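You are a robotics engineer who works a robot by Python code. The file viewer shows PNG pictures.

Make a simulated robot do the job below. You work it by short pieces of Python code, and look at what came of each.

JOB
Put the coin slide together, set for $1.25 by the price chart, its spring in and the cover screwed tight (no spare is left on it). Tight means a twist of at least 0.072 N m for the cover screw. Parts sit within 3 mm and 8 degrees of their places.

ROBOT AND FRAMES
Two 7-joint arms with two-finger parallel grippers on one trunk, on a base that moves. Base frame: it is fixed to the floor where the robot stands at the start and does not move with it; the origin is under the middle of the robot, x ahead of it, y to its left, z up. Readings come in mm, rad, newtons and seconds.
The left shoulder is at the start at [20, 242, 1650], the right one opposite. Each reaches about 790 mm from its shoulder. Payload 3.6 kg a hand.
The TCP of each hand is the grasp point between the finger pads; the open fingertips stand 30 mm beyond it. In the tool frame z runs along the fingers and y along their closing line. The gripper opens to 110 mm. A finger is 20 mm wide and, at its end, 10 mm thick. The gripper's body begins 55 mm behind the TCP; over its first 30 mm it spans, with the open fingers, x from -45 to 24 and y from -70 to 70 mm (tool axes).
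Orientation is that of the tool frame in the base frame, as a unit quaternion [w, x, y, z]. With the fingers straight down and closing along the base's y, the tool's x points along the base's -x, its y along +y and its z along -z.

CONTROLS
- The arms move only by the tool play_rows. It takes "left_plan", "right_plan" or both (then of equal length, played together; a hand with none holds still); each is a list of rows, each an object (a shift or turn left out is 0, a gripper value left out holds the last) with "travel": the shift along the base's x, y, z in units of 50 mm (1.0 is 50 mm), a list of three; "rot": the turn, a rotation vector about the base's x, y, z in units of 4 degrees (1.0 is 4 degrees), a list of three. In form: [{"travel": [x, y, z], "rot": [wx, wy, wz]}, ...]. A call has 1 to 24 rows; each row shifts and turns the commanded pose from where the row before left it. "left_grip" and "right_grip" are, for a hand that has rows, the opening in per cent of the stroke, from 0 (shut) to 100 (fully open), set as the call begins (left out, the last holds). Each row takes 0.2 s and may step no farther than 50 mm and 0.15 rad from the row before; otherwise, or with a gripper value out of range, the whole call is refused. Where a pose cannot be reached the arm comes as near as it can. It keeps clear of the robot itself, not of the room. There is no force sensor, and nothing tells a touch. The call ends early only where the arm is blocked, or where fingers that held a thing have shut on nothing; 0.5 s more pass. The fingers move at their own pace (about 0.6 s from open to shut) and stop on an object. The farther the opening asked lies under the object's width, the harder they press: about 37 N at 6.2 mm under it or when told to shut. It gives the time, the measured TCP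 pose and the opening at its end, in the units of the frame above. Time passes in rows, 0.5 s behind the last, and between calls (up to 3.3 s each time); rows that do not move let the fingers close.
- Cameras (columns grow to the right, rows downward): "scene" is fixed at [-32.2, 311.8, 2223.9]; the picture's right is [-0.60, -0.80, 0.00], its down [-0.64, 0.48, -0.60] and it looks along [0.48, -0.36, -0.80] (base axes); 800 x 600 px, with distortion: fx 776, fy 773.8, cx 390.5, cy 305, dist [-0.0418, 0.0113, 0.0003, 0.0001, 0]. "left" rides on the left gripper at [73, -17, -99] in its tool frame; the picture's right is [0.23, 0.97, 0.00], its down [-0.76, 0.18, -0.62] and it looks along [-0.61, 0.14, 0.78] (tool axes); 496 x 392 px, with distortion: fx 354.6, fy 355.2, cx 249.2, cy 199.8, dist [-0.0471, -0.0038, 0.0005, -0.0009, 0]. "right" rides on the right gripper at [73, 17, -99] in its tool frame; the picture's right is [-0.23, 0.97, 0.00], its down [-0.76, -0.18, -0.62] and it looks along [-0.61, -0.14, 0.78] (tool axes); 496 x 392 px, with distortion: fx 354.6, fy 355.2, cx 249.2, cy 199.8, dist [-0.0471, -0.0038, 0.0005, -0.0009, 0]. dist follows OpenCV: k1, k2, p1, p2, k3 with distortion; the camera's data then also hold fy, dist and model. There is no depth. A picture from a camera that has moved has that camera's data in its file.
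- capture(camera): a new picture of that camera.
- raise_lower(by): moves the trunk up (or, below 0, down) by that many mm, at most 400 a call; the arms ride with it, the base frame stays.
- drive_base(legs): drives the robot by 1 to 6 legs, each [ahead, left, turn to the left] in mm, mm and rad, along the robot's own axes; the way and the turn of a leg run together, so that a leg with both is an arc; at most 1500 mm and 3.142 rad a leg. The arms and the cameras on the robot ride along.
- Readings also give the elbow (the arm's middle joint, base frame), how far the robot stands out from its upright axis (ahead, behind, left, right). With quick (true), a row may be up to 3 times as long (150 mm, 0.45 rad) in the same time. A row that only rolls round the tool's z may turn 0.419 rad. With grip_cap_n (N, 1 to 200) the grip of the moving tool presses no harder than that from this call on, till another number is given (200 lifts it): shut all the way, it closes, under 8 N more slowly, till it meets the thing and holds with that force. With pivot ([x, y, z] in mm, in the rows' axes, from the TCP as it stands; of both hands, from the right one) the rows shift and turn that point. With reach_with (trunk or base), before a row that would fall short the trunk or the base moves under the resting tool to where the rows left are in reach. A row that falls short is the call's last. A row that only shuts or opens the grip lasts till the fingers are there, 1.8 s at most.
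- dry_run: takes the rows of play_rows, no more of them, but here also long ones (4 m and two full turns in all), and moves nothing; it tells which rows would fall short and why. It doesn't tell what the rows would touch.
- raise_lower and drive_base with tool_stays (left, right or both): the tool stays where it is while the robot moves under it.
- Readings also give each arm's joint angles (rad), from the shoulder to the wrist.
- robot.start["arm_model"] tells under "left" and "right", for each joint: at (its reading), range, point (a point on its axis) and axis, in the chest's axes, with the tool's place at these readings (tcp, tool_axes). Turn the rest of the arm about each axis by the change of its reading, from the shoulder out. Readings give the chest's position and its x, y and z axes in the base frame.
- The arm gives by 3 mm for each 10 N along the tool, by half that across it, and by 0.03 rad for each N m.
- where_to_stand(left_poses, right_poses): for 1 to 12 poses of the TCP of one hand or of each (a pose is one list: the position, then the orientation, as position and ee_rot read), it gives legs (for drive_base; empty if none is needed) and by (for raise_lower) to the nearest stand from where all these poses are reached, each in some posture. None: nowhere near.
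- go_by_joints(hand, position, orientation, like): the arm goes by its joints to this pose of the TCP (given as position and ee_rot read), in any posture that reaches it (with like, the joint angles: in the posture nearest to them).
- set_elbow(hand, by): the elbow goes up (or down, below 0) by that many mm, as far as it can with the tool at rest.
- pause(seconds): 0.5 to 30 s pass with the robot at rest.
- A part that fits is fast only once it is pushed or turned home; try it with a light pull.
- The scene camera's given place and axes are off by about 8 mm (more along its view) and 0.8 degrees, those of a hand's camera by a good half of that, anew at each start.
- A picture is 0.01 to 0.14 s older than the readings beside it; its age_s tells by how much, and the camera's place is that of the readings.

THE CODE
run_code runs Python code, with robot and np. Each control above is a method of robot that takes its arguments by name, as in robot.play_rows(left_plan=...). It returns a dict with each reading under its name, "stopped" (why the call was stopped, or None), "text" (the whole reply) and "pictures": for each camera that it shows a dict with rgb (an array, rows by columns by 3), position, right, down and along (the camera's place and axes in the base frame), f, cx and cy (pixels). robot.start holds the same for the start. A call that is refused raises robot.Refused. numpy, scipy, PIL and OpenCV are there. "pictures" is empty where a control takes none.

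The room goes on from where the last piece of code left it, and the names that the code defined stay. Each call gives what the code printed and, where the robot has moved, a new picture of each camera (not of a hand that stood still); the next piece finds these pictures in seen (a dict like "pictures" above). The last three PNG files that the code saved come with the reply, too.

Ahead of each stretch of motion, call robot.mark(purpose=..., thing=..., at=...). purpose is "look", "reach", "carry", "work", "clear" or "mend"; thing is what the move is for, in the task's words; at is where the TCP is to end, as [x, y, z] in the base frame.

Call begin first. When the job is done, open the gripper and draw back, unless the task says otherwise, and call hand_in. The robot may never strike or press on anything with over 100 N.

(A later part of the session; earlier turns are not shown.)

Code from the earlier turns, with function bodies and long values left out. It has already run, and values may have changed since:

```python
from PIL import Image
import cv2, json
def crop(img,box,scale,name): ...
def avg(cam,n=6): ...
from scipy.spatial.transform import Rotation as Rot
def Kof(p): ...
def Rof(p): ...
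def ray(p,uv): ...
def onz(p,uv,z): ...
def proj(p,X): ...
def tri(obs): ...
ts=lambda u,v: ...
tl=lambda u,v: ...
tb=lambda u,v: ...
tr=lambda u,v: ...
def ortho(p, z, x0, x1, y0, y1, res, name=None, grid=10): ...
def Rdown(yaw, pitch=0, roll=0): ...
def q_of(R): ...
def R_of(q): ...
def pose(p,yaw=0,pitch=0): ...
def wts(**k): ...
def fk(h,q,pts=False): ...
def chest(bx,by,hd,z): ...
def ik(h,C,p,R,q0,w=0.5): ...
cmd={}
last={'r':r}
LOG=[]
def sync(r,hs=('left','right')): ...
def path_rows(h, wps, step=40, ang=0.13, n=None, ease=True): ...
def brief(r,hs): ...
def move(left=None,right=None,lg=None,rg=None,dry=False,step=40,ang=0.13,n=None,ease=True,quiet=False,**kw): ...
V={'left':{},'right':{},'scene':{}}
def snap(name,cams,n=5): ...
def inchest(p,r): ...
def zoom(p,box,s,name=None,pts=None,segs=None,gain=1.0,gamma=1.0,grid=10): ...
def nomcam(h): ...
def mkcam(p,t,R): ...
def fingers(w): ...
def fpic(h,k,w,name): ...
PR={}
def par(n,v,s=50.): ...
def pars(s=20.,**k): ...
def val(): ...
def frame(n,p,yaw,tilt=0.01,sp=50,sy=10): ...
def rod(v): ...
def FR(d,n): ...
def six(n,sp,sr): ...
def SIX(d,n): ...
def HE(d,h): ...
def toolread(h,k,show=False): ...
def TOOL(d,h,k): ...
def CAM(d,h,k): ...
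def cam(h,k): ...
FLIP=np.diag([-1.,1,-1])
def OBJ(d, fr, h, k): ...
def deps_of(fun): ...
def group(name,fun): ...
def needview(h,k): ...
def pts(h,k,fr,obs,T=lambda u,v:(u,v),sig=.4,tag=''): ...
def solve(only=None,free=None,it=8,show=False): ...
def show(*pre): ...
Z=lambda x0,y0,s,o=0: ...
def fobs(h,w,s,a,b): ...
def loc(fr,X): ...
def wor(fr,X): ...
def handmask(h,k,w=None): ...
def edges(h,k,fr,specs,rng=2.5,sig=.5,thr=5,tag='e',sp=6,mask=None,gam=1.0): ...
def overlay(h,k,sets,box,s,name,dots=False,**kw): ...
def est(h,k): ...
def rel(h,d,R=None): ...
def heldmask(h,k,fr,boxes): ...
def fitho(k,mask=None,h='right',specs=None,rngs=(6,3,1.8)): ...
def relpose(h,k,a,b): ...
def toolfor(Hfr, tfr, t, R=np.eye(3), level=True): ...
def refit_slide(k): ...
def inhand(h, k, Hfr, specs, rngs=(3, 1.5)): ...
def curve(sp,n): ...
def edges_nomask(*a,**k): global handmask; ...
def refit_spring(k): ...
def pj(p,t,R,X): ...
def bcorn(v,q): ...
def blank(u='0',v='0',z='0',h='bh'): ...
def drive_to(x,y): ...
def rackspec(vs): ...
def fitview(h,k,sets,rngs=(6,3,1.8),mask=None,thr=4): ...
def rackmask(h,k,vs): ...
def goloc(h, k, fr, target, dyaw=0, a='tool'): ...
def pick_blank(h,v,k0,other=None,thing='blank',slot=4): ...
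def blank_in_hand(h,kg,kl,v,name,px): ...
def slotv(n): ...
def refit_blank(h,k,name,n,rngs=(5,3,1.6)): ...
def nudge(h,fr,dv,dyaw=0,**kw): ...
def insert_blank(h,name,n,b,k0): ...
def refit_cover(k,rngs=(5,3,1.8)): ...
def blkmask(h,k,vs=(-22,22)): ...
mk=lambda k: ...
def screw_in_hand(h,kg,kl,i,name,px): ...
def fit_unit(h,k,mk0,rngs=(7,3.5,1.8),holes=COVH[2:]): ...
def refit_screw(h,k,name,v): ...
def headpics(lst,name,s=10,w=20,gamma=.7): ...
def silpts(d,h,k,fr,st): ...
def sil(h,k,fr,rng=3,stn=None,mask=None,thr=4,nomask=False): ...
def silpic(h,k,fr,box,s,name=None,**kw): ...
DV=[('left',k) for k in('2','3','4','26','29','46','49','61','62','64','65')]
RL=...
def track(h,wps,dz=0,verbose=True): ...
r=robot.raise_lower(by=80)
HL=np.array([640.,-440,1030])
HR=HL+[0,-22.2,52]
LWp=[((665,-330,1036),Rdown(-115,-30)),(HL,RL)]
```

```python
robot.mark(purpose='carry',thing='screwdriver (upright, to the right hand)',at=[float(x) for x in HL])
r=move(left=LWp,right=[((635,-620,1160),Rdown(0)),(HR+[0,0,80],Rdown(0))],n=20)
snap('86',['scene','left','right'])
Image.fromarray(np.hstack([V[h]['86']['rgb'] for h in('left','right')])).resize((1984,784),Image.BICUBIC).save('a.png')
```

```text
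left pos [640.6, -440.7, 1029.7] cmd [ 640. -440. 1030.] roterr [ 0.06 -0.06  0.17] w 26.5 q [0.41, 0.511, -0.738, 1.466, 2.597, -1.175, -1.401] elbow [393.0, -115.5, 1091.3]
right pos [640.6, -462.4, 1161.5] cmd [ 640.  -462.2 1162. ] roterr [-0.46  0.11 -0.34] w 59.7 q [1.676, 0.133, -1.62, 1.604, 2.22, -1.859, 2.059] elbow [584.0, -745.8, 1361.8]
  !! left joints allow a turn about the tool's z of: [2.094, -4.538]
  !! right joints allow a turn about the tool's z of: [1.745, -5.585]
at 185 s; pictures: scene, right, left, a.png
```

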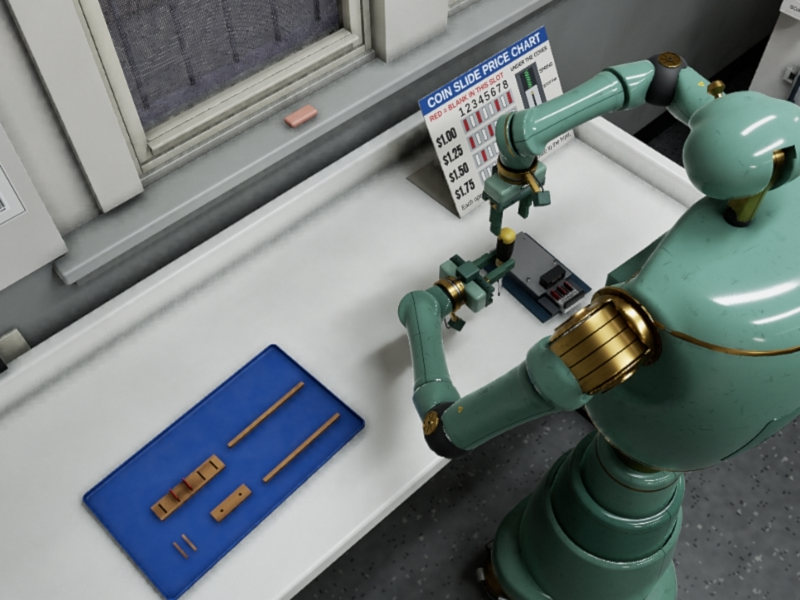

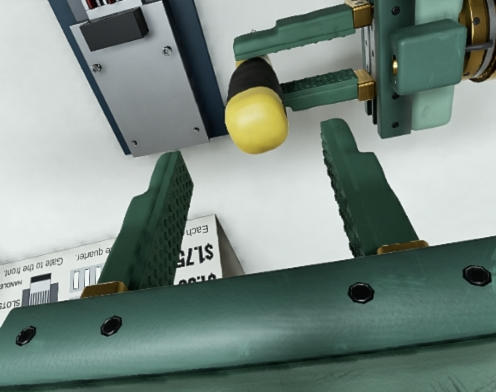

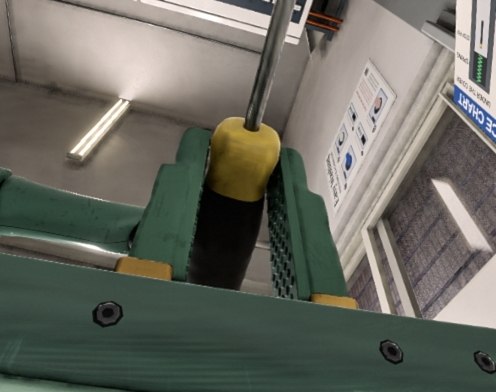

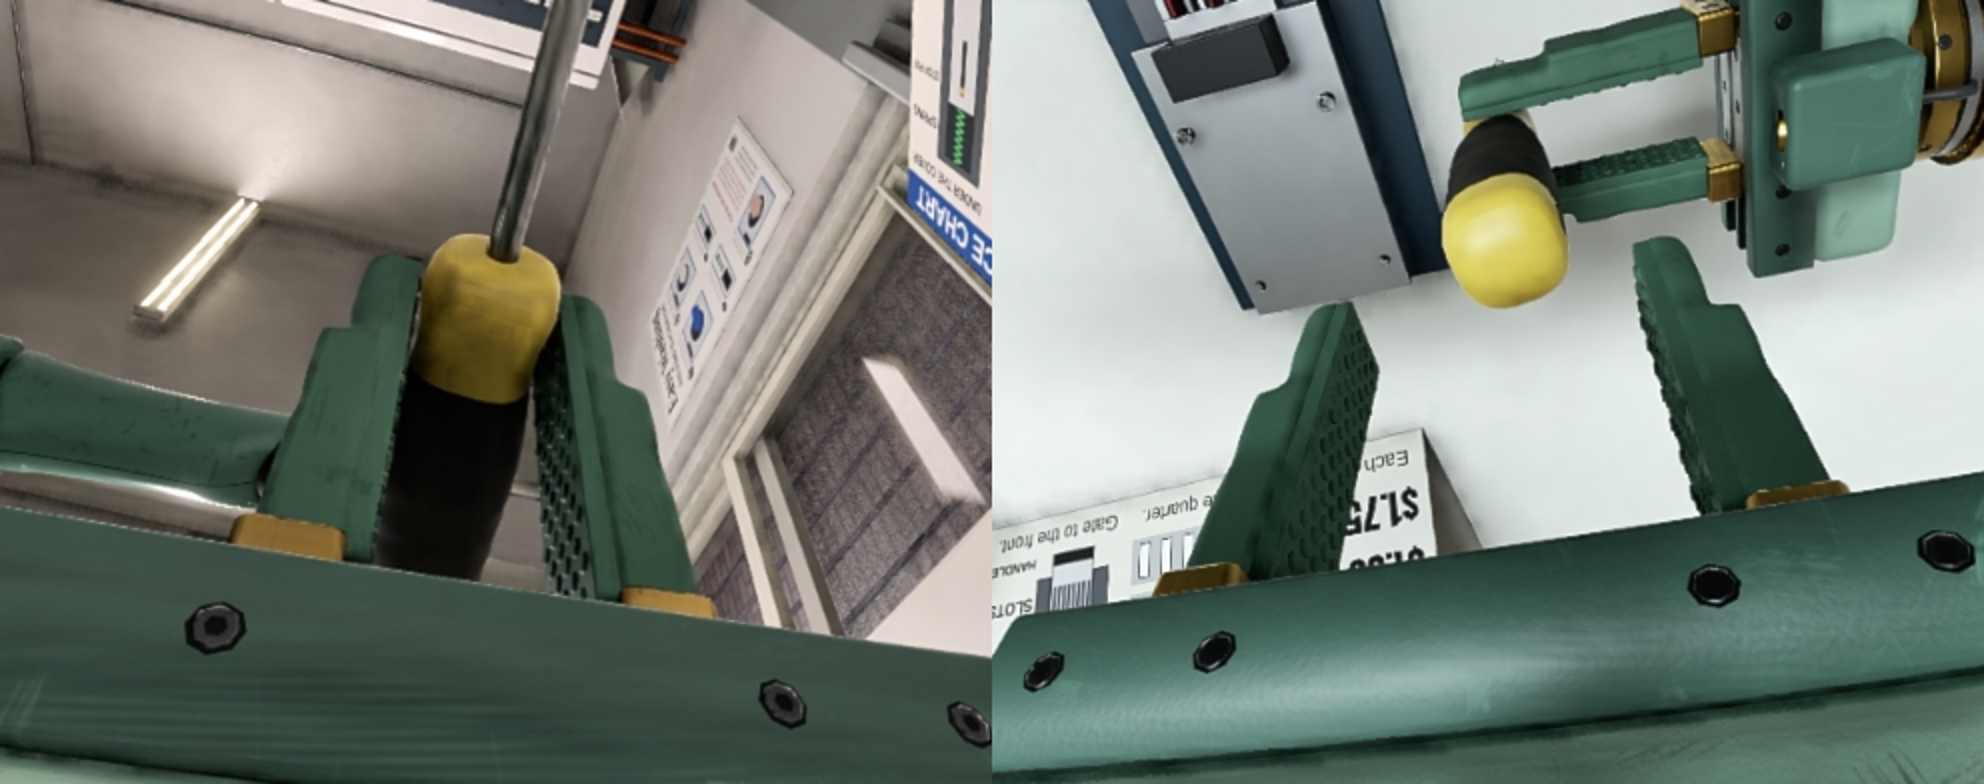

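```python
d=val();tL,RLm=TOOL(d,'left','86')
butt=tL+RLm@np.array([-85.3,0.14,22.2]);axd=RLm[:,0];print(butt,axd)
frame('d2',butt,0,tilt=1.0,sp=2,sy=.01);PR['d2_ry']=[90.,90.,1.0]
print(FR(val(),'d2'))
c=cam('right','86')
w=26.5
F=np.array([[x,s*(w/2+y),z] for s in(-1,1) for x in(-10,10) for y in(0,10) for z in(30,)])@RLm.T+tL
im=silpic('right','86','d2',(200,10,340,170),7)
im2=zoom(c,(200,10,340,170),7,pts=proj(c,F))
Image.fromarray(np.hstack([im,im2])).save('a.png');show('f')
```

```text
[ 640.7  -463.71 1114.6 ] [ 0.  0. -1.]
(array([ 640.7 , -463.71, 1114.6 ]), array([[ 0.,  0.,  1.],
       [ 0.,  1.,  0.],
       [-1.,  0.,  0.]]))
fz=30.05±0.28  fx=9.70±0.07  fy=0.80±0.10
at 185 s; pictures: a.png
```

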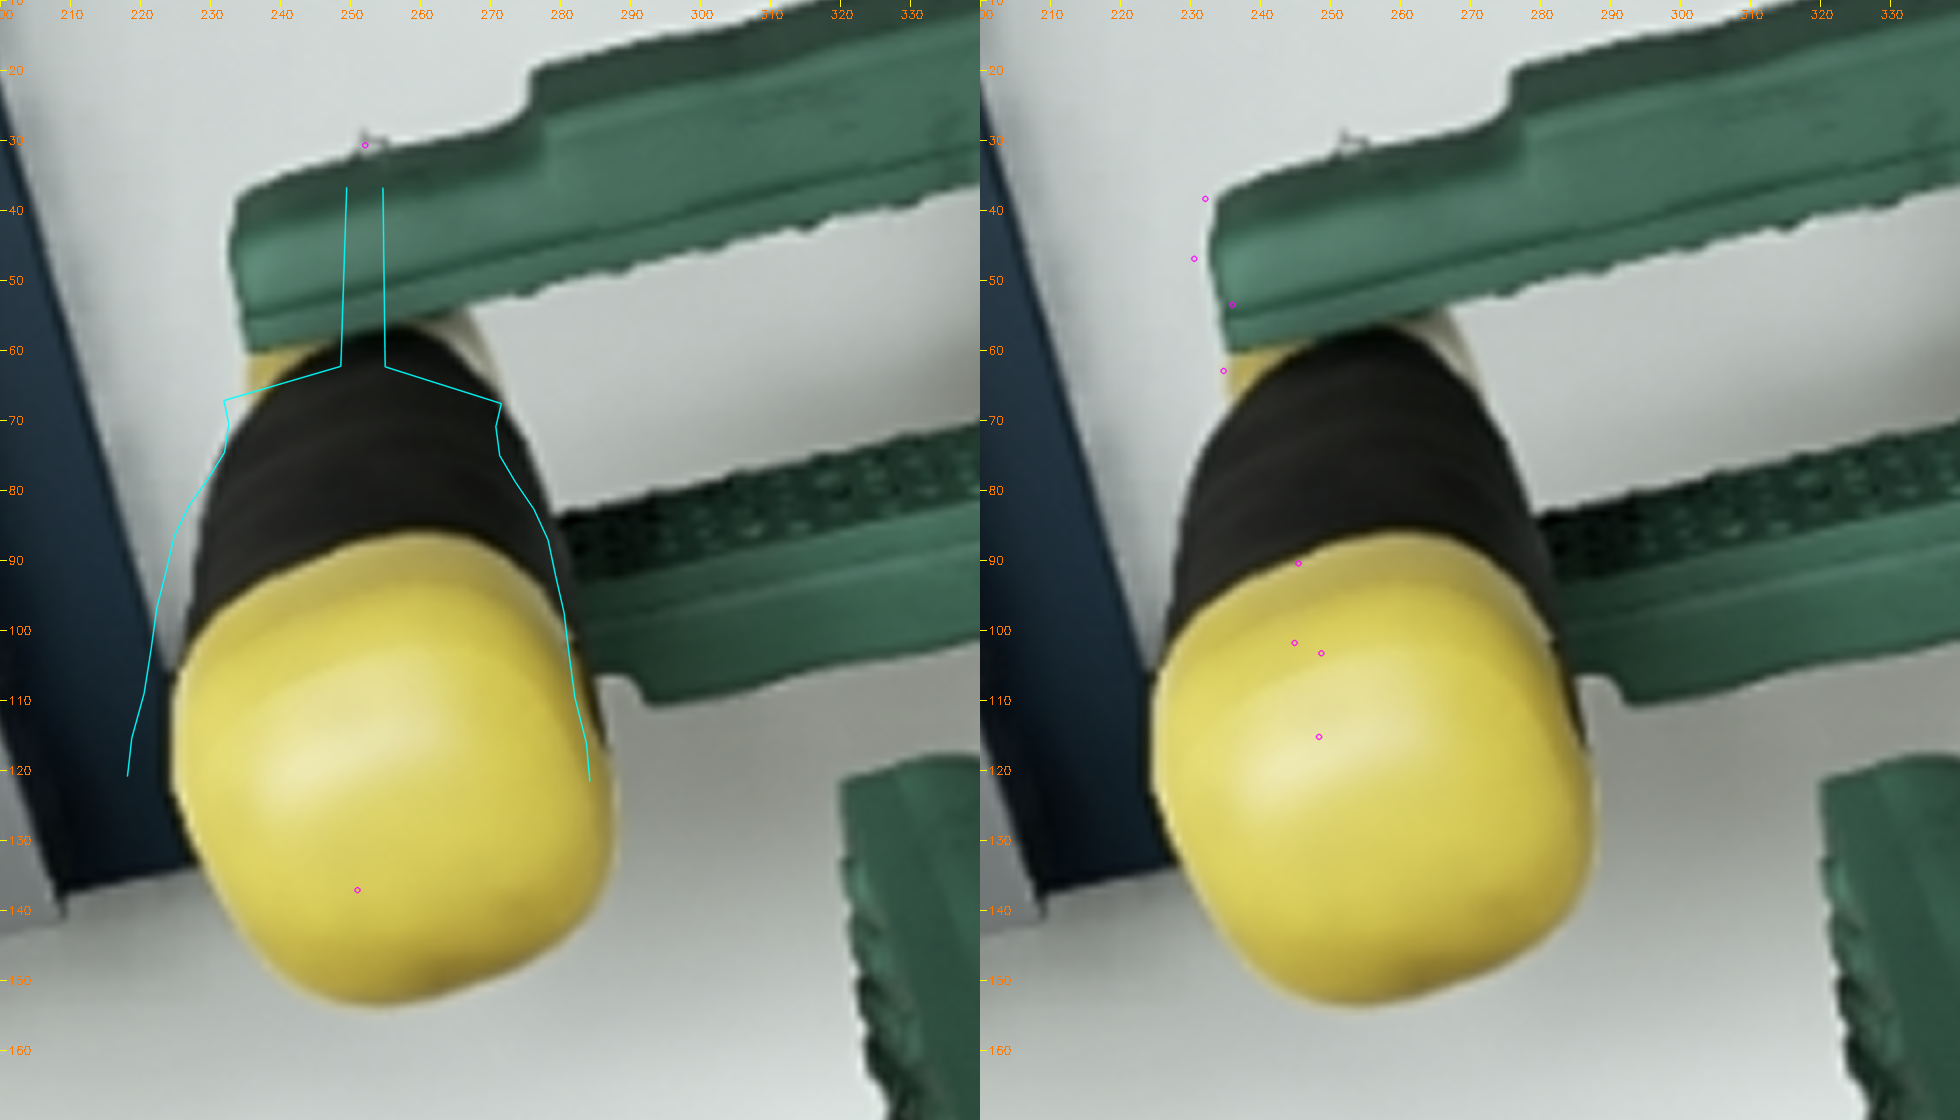

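```python
img=c['rgb'].astype(float)
def orth(c,x0,y0,z,half,s):
    g=np.arange(-half*s,half*s)/s
    X,Y=np.meshgrid(g,g,indexing='ij')   # rows: -x (up is +x), cols: -y (left is +y)
    Pw=np.stack([x0-X,y0-Y,np.full_like(X,z)],-1).reshape(-1,3)
    uv=proj(c,Pw).reshape(len(g),len(g),2).astype(np.float32)
    im=cv2.remap(c['rgb'],uv[...,0],uv[...,1],cv2.INTER_CUBIC)
    return im
im=orth(c,640.7,-462,1104,30,14)
for t in range(0,840,70): cv2.line(im,(t,0),(t,839),(0,255,255) if t==420 else (120,120,120),1);cv2.line(im,(0,t),(839,t),(0,255,255) if t==420 else (120,120,120),1)
Image.fromarray(im).save('a.png')
print(DV)
```

```text
[('left', '2'), ('left', '3'), ('left', '4'), ('left', '26'), ('left', '29'), ('left', '46'), ('left', '49'), ('left', '61'), ('left', '62'), ('left', '64'), ('left', '65')]
at 185 s; pictures: a.png
```

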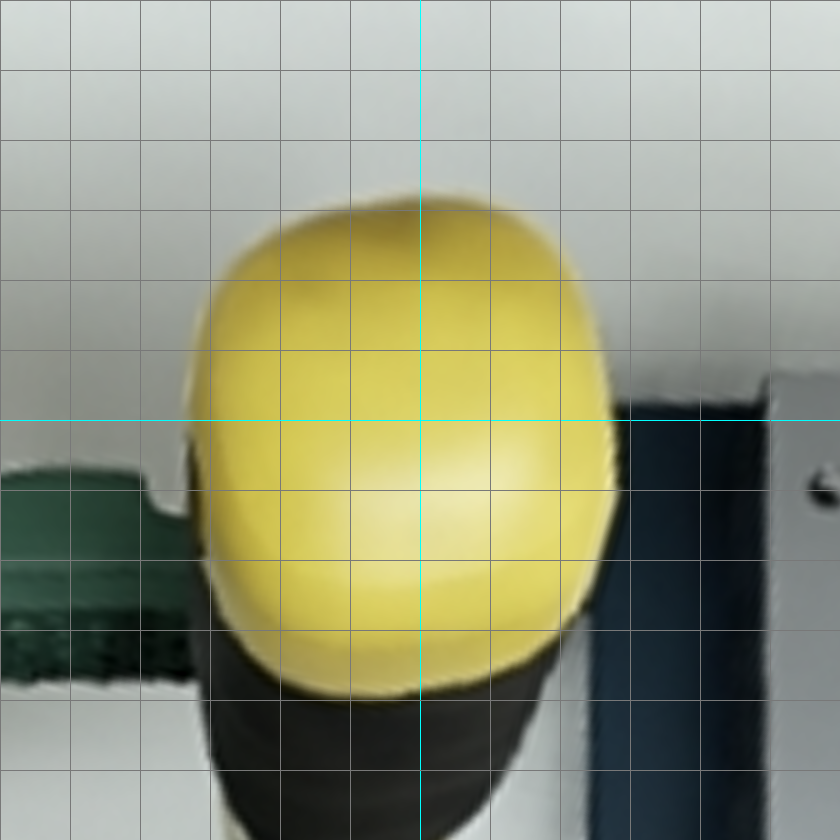

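```python
HR=np.array([639.6,-461.2,1082.5])
robot.mark(purpose='reach',thing='screwdriver handle',at=[float(x) for x in HR])
r=move(right=[(HR+[0,0,50],Rdown(7)),(HR,Rdown(10))],rg=44,step=22)
snap('87',['left','right'])
Image.fromarray(np.hstack([zoom(V['left']['87'],(150,100,330,300),5,gamma=.55),zoom(V['right']['87'],(140,30,400,363.4),3,gamma=.7)[:1000]])).save('a.png')
```

```text
right pos [641.6, -460.6, 1083.0] cmd [ 639.6 -461.2 1082.5] roterr [-0.14  0.33 -0.02] w 43.8 q [1.473, 0.122, -1.632, 1.569, 2.0, -1.808, 1.847] elbow [580.4, -742.1, 1297.9]
  !! right joints allow a turn about the tool's z of: [1.92, -5.236]
Traceback (most recent call last):
  File "code84", line 5, in <module>
    Image.fromarray(np.hstack([zoom(V['left']['87'],(150,100,330,300),5,gamma=.55),zoom(V['right']['87'],(140,30,400,363.4),3,gamma=.7)[:1000]])).save('a.png')
                    ~~~~~~~~~^^^^^^^^^^^^^^^^^^^^^^^^^^^^^^^^^^^^^^^^^^^^^^^^^^^^^^^^^^^^^^^^^^^^^^^^^^^^^^^^^^^^^^^^^^^^^^^^^^^^^^^^^^^^^^^^^^^
ValueError: all the input array dimensions except for the concatenation axis must match exactly, but along dimension 0, the array at index 0 has size 1000 and the array at index 1 has size 999
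at 186 s; pictures: scene, right, left
```

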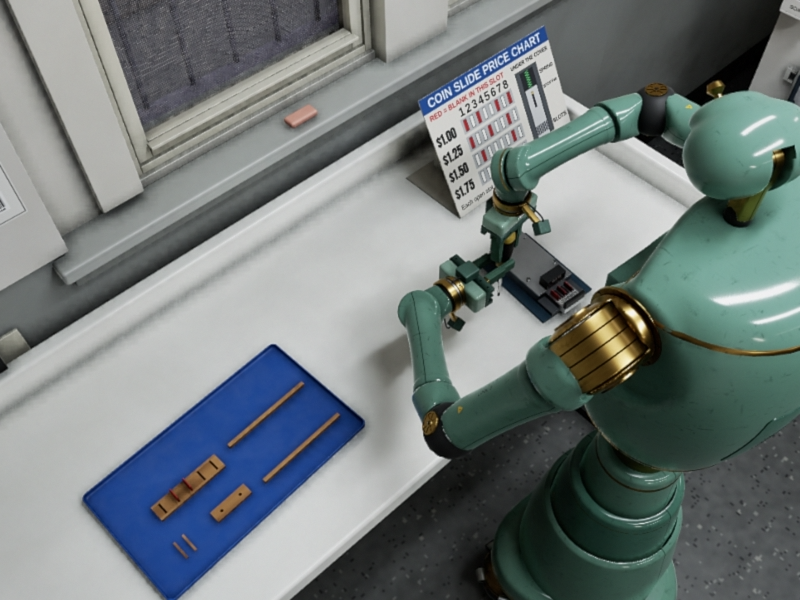

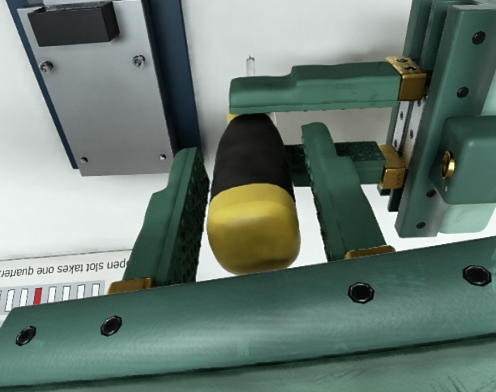

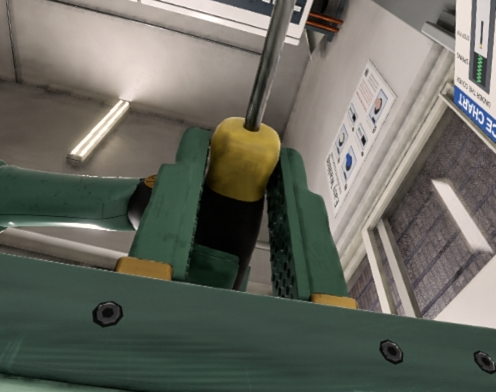

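```python
def hst(ims,name):
    H_=max(i.shape[0] for i in ims);Image.fromarray(np.hstack([np.pad(i,((0,H_-i.shape[0]),(0,0),(0,0))) for i in ims])).save(name)
d=val();tR,RR=TOOL(d,'right','87');tL,RLm=TOOL(d,'left','87');cl=cam('left','87');cr=cam('right','87')
print(tR,Rot.from_matrix(RR@FLIP).as_euler('ZYX',degrees=True),tL,RLm)
def fcorn(t,R,w): return np.array([[x,s*(w/2+y),30] for s in(-1,1) for x in(-9.7,9.7) for y in(0.8,10)])@R.T+t
axR=tR+np.array([[-33],[0],[30],[72],[173]])*RR[:,2]
hst([zoom(cl,(170,170,310,300),7,gamma=.45,pts=proj(cl,fcorn(tR,RR,43.8)),segs=[proj(cl,axR)]),zoom(cr,(170,40,350,290),4,gamma=.7,pts=np.vstack([proj(cr,fcorn(tL,RLm,26.5)),proj(cr,fcorn(tR,RR,43.8)),proj(cr,axR)]),segs=[proj(cr,axR)])],'a.png')
hst([zoom(cr,(230,45,275,90),18,pts=proj(cr,axR)),zoom(cr,(215,70,275,130),14,pts=proj(cr,fcorn(tL,RLm,26.5)))],'b.png')
```

```text
[ 641.28 -460.8  1081.57] [ 9.92  0.41 -0.08] [ 640.78 -440.96 1030.36] [[ 0.  1.  0.]
 [ 0.  0. -1.]
 [-1.  0. -0.]]
at 186 s; pictures: a.png, b.png
```

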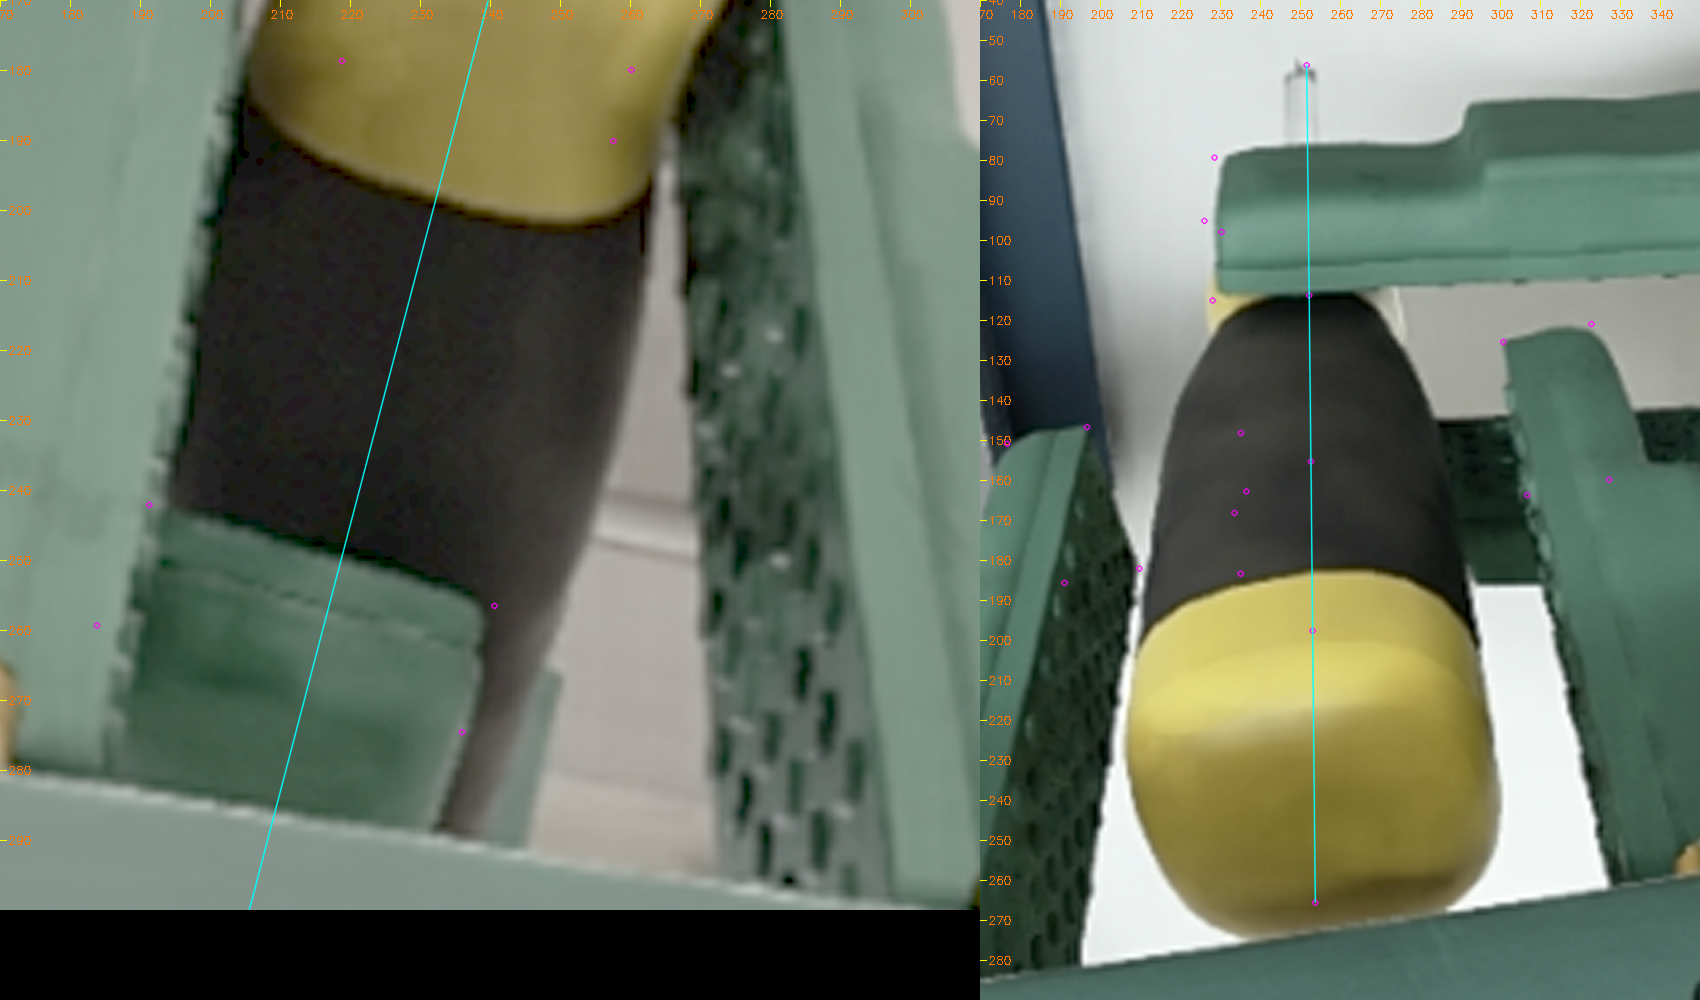

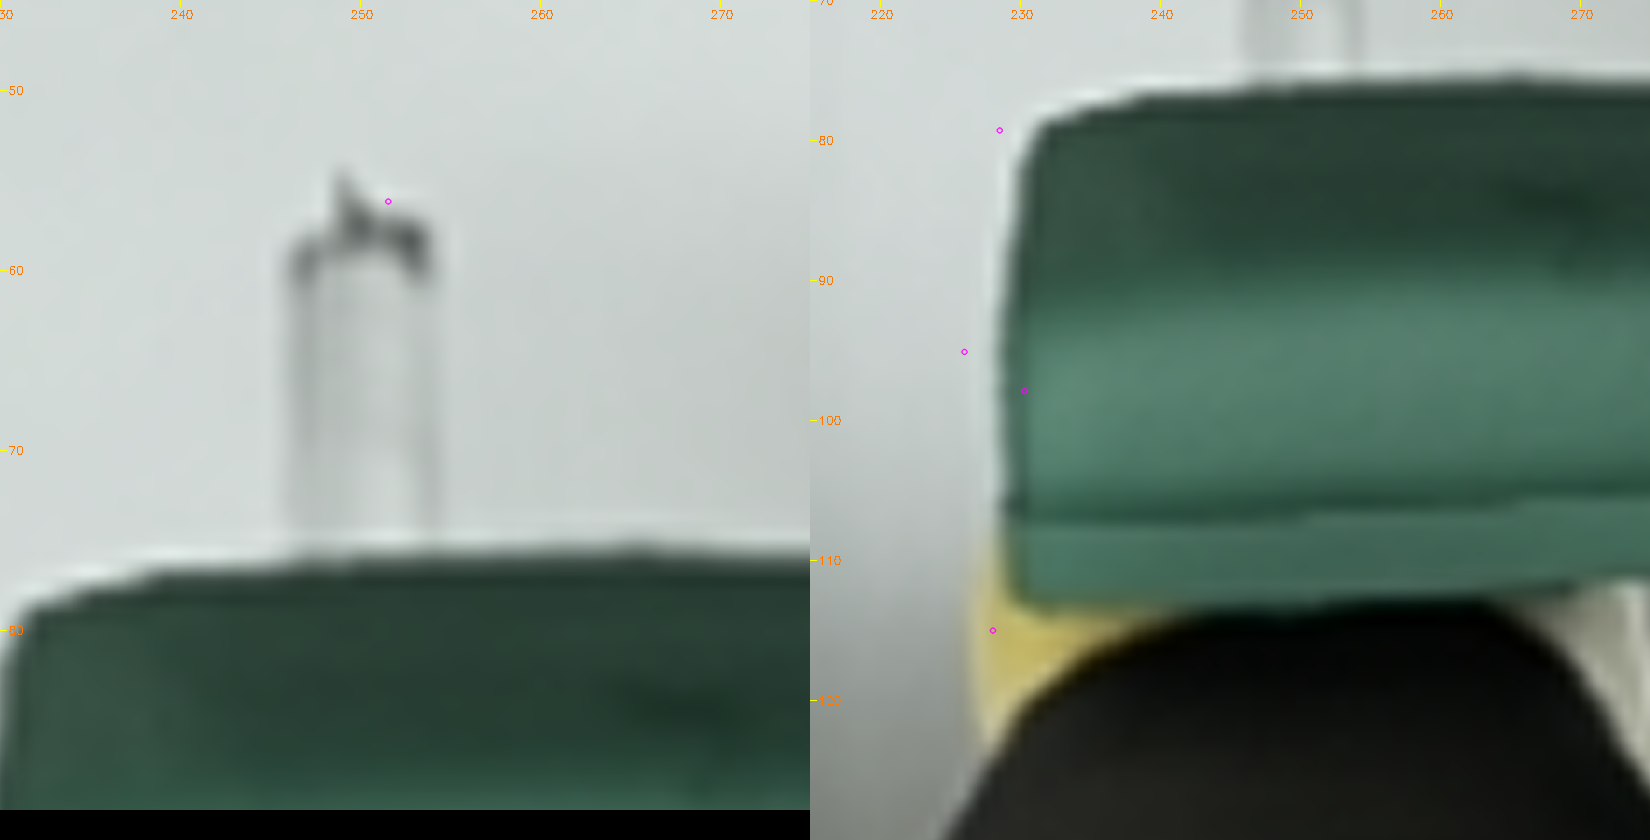

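```python
r=move(right=rel('right',[0,0,0]),rg=0)
HAND={'left':cmd['left'],'right':cmd['right']}
assert 24<r['right_gripper_width']<38
robot.mark(purpose='clear',thing='screwdriver (left hand lets go)',at=[640,-400,1030])
r=move(left=rel('left',[0,0,0]),lg=70)
snap('88',['left','right'])
d=val();tR,RR=TOOL(d,'right','88');cr=cam('right','88');cl=cam('left','88');axR=tR+np.array([[-33],[0],[30],[72],[173]])*RR[:,2]
hst([zoom(cl,(130,0,340,310),3,gamma=.6,segs=[proj(cl,axR)]),zoom(cr,(170,40,350,290),3.7,gamma=.7,pts=proj(cr,axR)),zoom(cr,(235,45,267,95),18,pts=proj(cr,axR))],'a.png')
```

```text
right pos [640.4, -460.9, 1082.5] cmd [ 639.6 -461.2 1082.5] roterr [ 0.1   0.12 -0.13] w 29.3 q [1.471, 0.127, -1.628, 1.578, 1.995, -1.803, 1.848] elbow [579.1, -743.6, 1299.3]
  !! right joints allow a turn about the tool's z of: [1.92, -5.236]
left pos [641.6, -441.2, 1029.1] cmd [ 640. -440. 1030.] roterr [0.   0.11 0.11] w 69.8 q [0.412, 0.511, -0.738, 1.464, 2.599, -1.178, -1.398] elbow [393.2, -113.3, 1090.5]
  !! left joints allow a turn about the tool's z of: [2.094, -4.538]
at 187 s; pictures: scene, right, left, a.png
```

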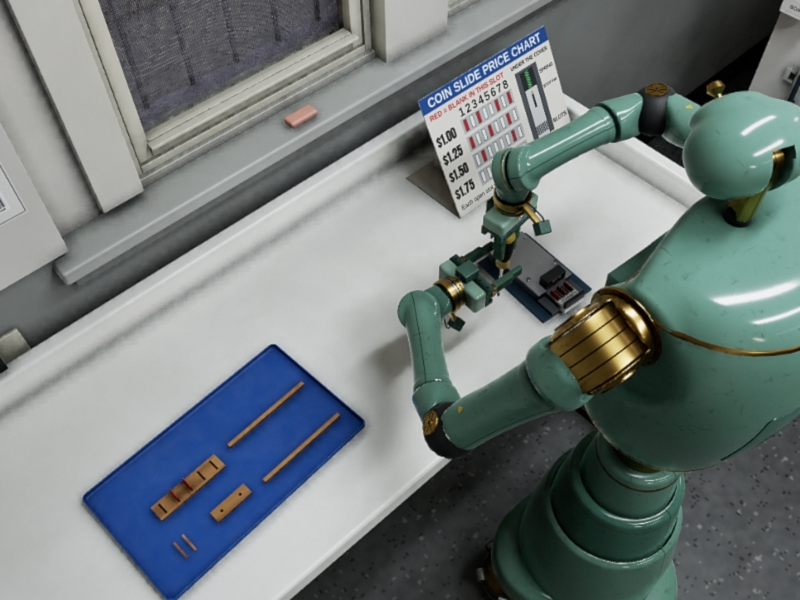

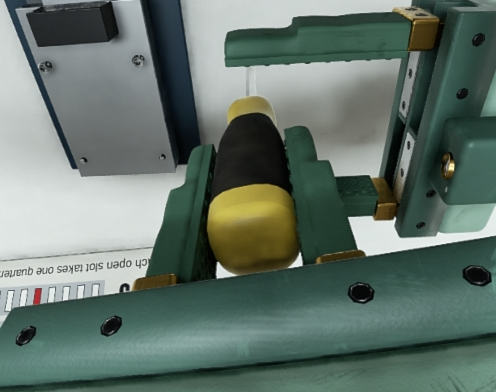

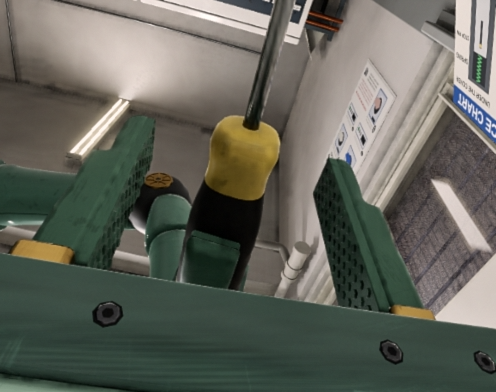

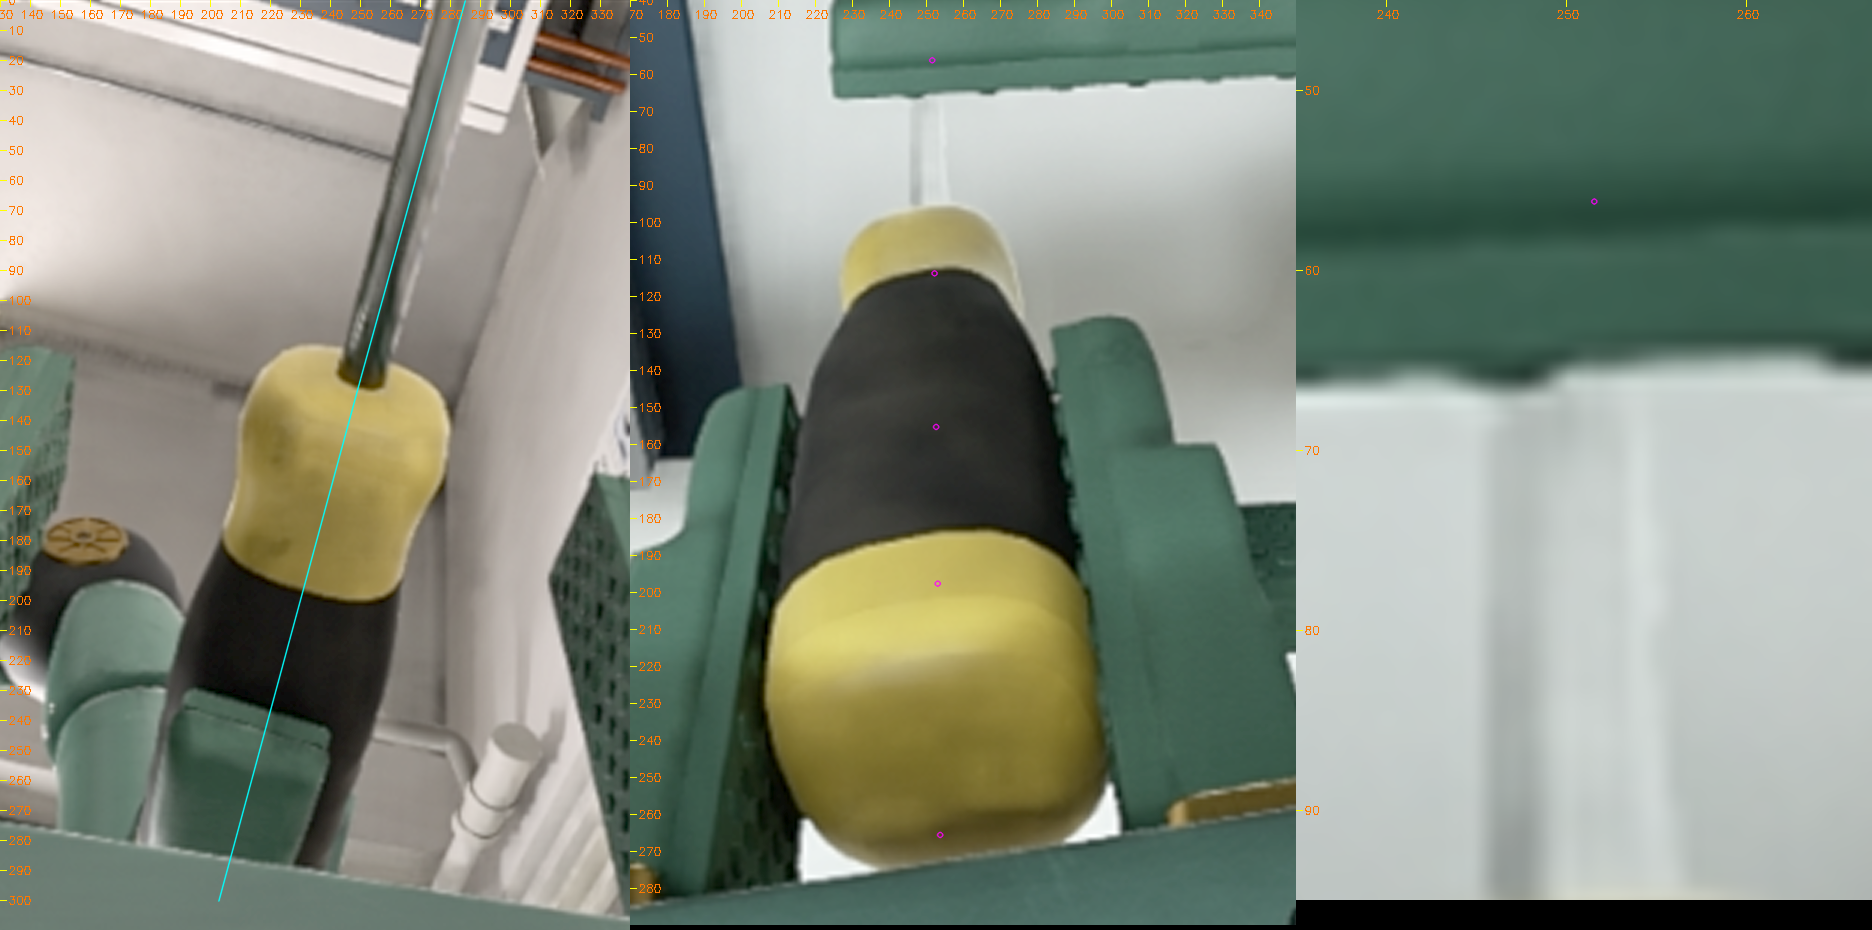

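```python
best=[]
for h in('left','right'):
    for k in V[h]:
        if not k.isdigit() or int(k)<66: continue
        c=cam(h,k)
        for v_ in(40,-40):
            X=wor('cv2',[-115,v_-.4,8.5]);u,v=proj(c,X)[0];D=np.linalg.norm(X-c['position'])
            if 10<u<486 and 10<v<300 and D<260 and (X-c['position']).ravel()@np.array(c['along'])>0: best.append((v_,int(k),h,k,round(D)))
best.sort();print(best)
for v_,nm in((40,'a.png'),(-40,'b.png')):
    ims=[]
    for b in [b for b in best if b[0]==v_][-8:]:
        X=wor('cv2',[-115,v_-.4,8.3]).ravel();im=orth(cam(b[2],b[3]),*X,8,25);im=(255*(im/255.)**.7).astype(np.uint8);cv2.putText(im,b[2]+b[3],(5,20),0,.7,(255,0,0),2);ims.append(im)
    while len(ims)%4: ims.append(ims[0]*0)
    Image.fromarray(np.vstack([np.hstack(ims[i:i+4]) for i in range(0,len(ims),4)])).save(nm)
```

```text
[(-40, 69, 'right', '69', 167), (-40, 70, 'right', '70', 162), (-40, 71, 'right', '71', 155), (-40, 72, 'right', '72', 152), (-40, 73, 'right', '73', 152), (-40, 74, 'right', '74', 151), (-40, 75, 'right', '75', 190), (-40, 76, 'left', '76', 172), (-40, 77, 'left', '77', 164), (-40, 78, 'left', '78', 156), (-40, 79, 'left', '79', 156), (-40, 80, 'left', '80', 197), (40, 69, 'right', '69', 177), (40, 70, 'right', '70', 172), (40, 71, 'right', '71', 166), (40, 72, 'right', '72', 163), (40, 73, 'right', '73', 163), (40, 74, 'right', '74', 162), (40, 75, 'right', '75', 198), (40, 76, 'left', '76', 160), (40, 77, 'left', '77', 152), (40, 78, 'left', '78', 143), (40, 79, 'left', '79', 143), (40, 80, 'left', '80', 187)]
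at 187 s; pictures: a.png, b.png
```

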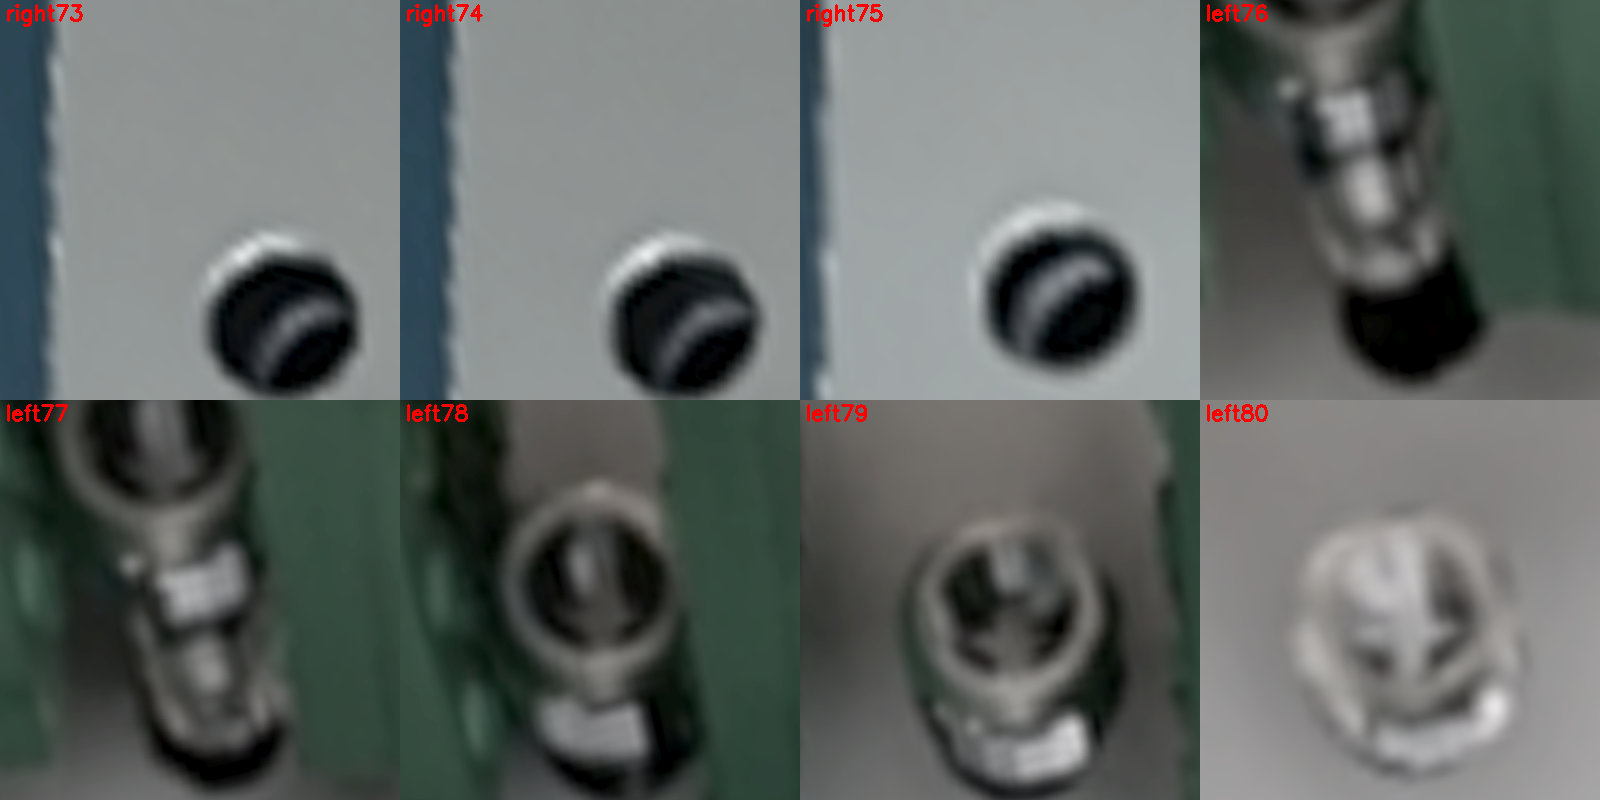

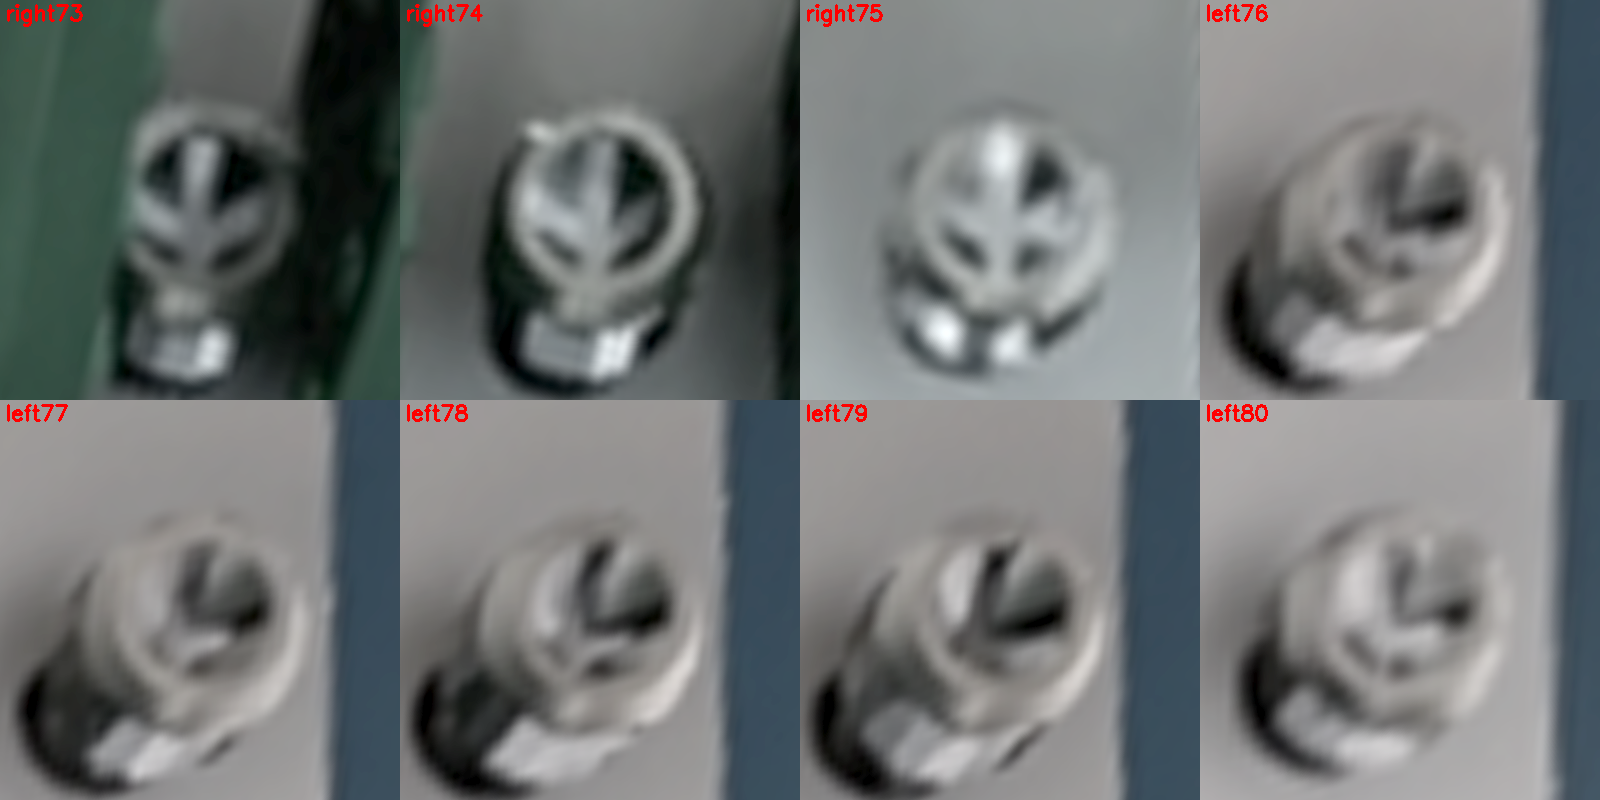

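```python
SL_=wor('cv2',[-115,39.6,8.5]).ravel();SR_=wor('cv2',[-115,-40.4,8.5]).ravel();print(SL_,SR_)
tg=SL_+[0,0,173+9]
robot.mark(purpose='carry',thing='screwdriver to the left cover screw',at=[float(x) for x in tg])
OBS=np.array([650.,-498,938]);RO=Rdown(-90,-36)
move(left=[(OBS,RO)],right=[(tg,Rdown(95))],ang=.145,dry=True)
r=move(left=[(OBS,RO)],right=[(tg,Rdown(95))],ang=.145)
snap('89',['left','right'])
def roll(deg,rate=22,dz=0,dry=False,**kw):
    # turn about the tool's own z (deg>0: counter-clockwise from above)
    p,R=cmd['right'];ax=-R.as_matrix()[:,2];n=int(np.ceil(abs(deg)/rate));w=np.ones(n)
    if n>=3: w=np.r_[.5,np.ones(n-1),.5]
    rows=[{'rot':[float(x) for x in ax*deg*a/w.sum()/4]} for a in w]
    if dry: print(robot.dry_run(right_plan=rows)['text']);return
    r=robot.play_rows(right_plan=rows,**kw);last['r']=r
    cmd['right']=(p,Rot.from_rotvec(ax*np.radians(deg))*R);brief(r,['right'])
    LOG.append((dict(cmd),{k:v for k,v in r.items() if k!='pictures'}))
    if r['stopped'] or 'short' in r['text'] or 'out of reach' in r['text']: raise RuntimeError('roll fell short')
    return r
roll(180,dry=True)
```

```text
[ 642.67 -554.46  894.07] [ 641.9  -634.46  894.07]
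12 every row is in reach
left pos [651.1, -499.4, 937.3] cmd [ 650. -498.  938.] roterr [ 0.08 -0.08 -0.23] w 69.8 q [0.86, 0.408, -1.328, 1.508, 1.55, -1.068, -0.374] elbow [492.1, -150.0, 1145.0]
right pos [644.1, -555.3, 1074.2] cmd [ 642.67 -554.46 1076.07] roterr [ 0.08 -0.08 -0.06] w 29.3 q [1.278, 0.408, -1.415, 1.794, 1.948, -2.025, 0.363] elbow [550.3, -829.5, 1253.6]
  !! left joints allow a turn about the tool's z of: [2.618, -3.316]
  !! right joints allow a turn about the tool's z of: [2.793, -3.665]
every row is in reach
at 190 s; pictures: scene, right, left
```

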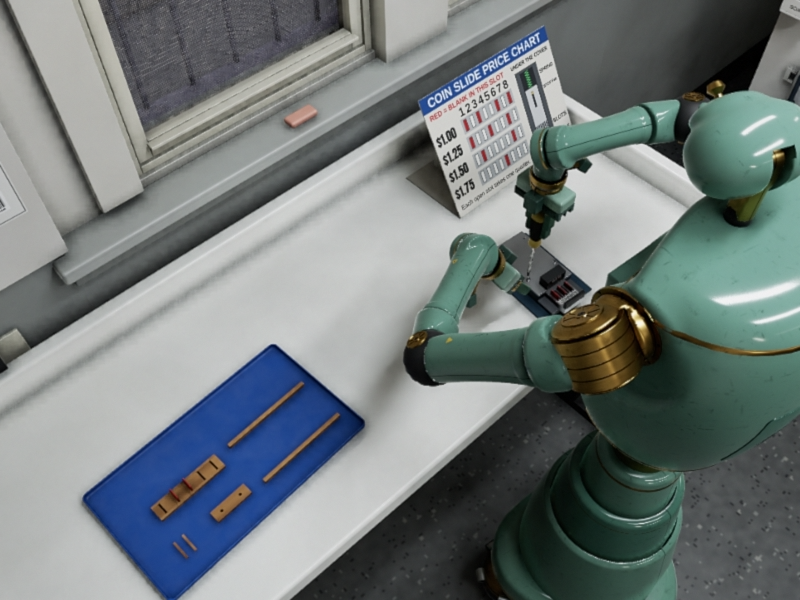

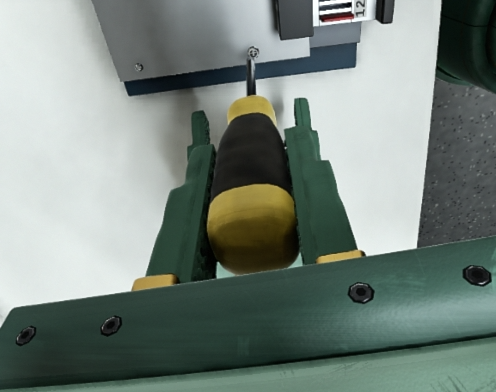

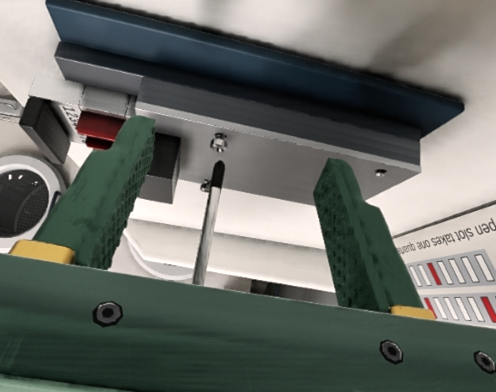

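```python
r=roll(180)
snap('90',['left','right'])
def side(k,S,half=(10,-4,26),s=22,gamma=.6,h='left',ck=None):
    # picture of the plane y=const through the screw: up = z, right = -x (as seen from the left side)
    c=cam(h,ck or k);xs=np.arange(half[0],-half[0],-1/s);zs_=np.arange(half[2],half[1],-1/s)
    Zg,Xg=np.meshgrid(zs_,xs,indexing='ij');Pw=np.stack([S[0]+Xg,np.full_like(Xg,S[1]),S[2]-8.5+Zg],-1).reshape(-1,3)
    uv=proj(c,Pw).reshape(len(zs_),len(xs),2).astype(np.float32)
    im=cv2.remap(V[h][k]['rgb'],uv[...,0],uv[...,1],cv2.INTER_CUBIC);im=(255*(im/255.)**gamma).astype(np.uint8)
    for z in range(int(half[1])+1,int(half[2])):
        y=int((half[2]-z)*s);cv2.line(im,(0,y),(14 if z%2==0 else 7,y),(255,255,0),1)
        if z%2==0: cv2.putText(im,str(z),(16,y+4),0,.4,(255,120,0),1)
    for x in range(-int(half[0])+1,int(half[0])):
        u=int((half[0]-x)*s);cv2.line(im,(u,0),(u,14 if x%2==0 else 7),(255,255,0),1);cv2.line(im,(u,im.shape[0]-(14 if x%2==0 else 7)),(u,im.shape[0]),(255,255,0),1)
        if x%2==0: cv2.putText(im,str(x),(u-6,26),0,.4,(255,120,0),1)
    cv2.putText(im,k,(im.shape[1]-50,50),0,.7,(255,0,0),2)
    return im
def top(k,S,z=8.5,half=9,s=22):
    im=orth(cam('right',k),S[0],S[1],S[2]-8.5+z,half,s);im=(255*(im/255.)**.7).astype(np.uint8)
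    for t in range(0,2*half*s,s):
        L=16 if t==half*s else 6;cv2.line(im,(t,0),(t,L),(255,255,0),1);cv2.line(im,(0,t),(L,t),(255,255,0),1)
    cv2.putText(im,k,(im.shape[1]-50,40),0,.7,(255,0,0),2);return im
hst([side('89',SL_),side('90',SL_),np.vstack([top('89',SL_),top('90',SL_)])],'a.png')
```

```text
right pos [645.2, -553.2, 1075.7] cmd [ 642.67 -554.46 1076.07] roterr [-0.18  0.32 -0.22] w 29.3 q [0.977, 0.298, -1.042, 1.784, 2.03, -2.552, -2.567] elbow [522.7, -801.0, 1174.6]
  !! right joints allow a turn about the tool's z of: [5.934, -0.524]
at 193 s; pictures: scene, right, a.png
```

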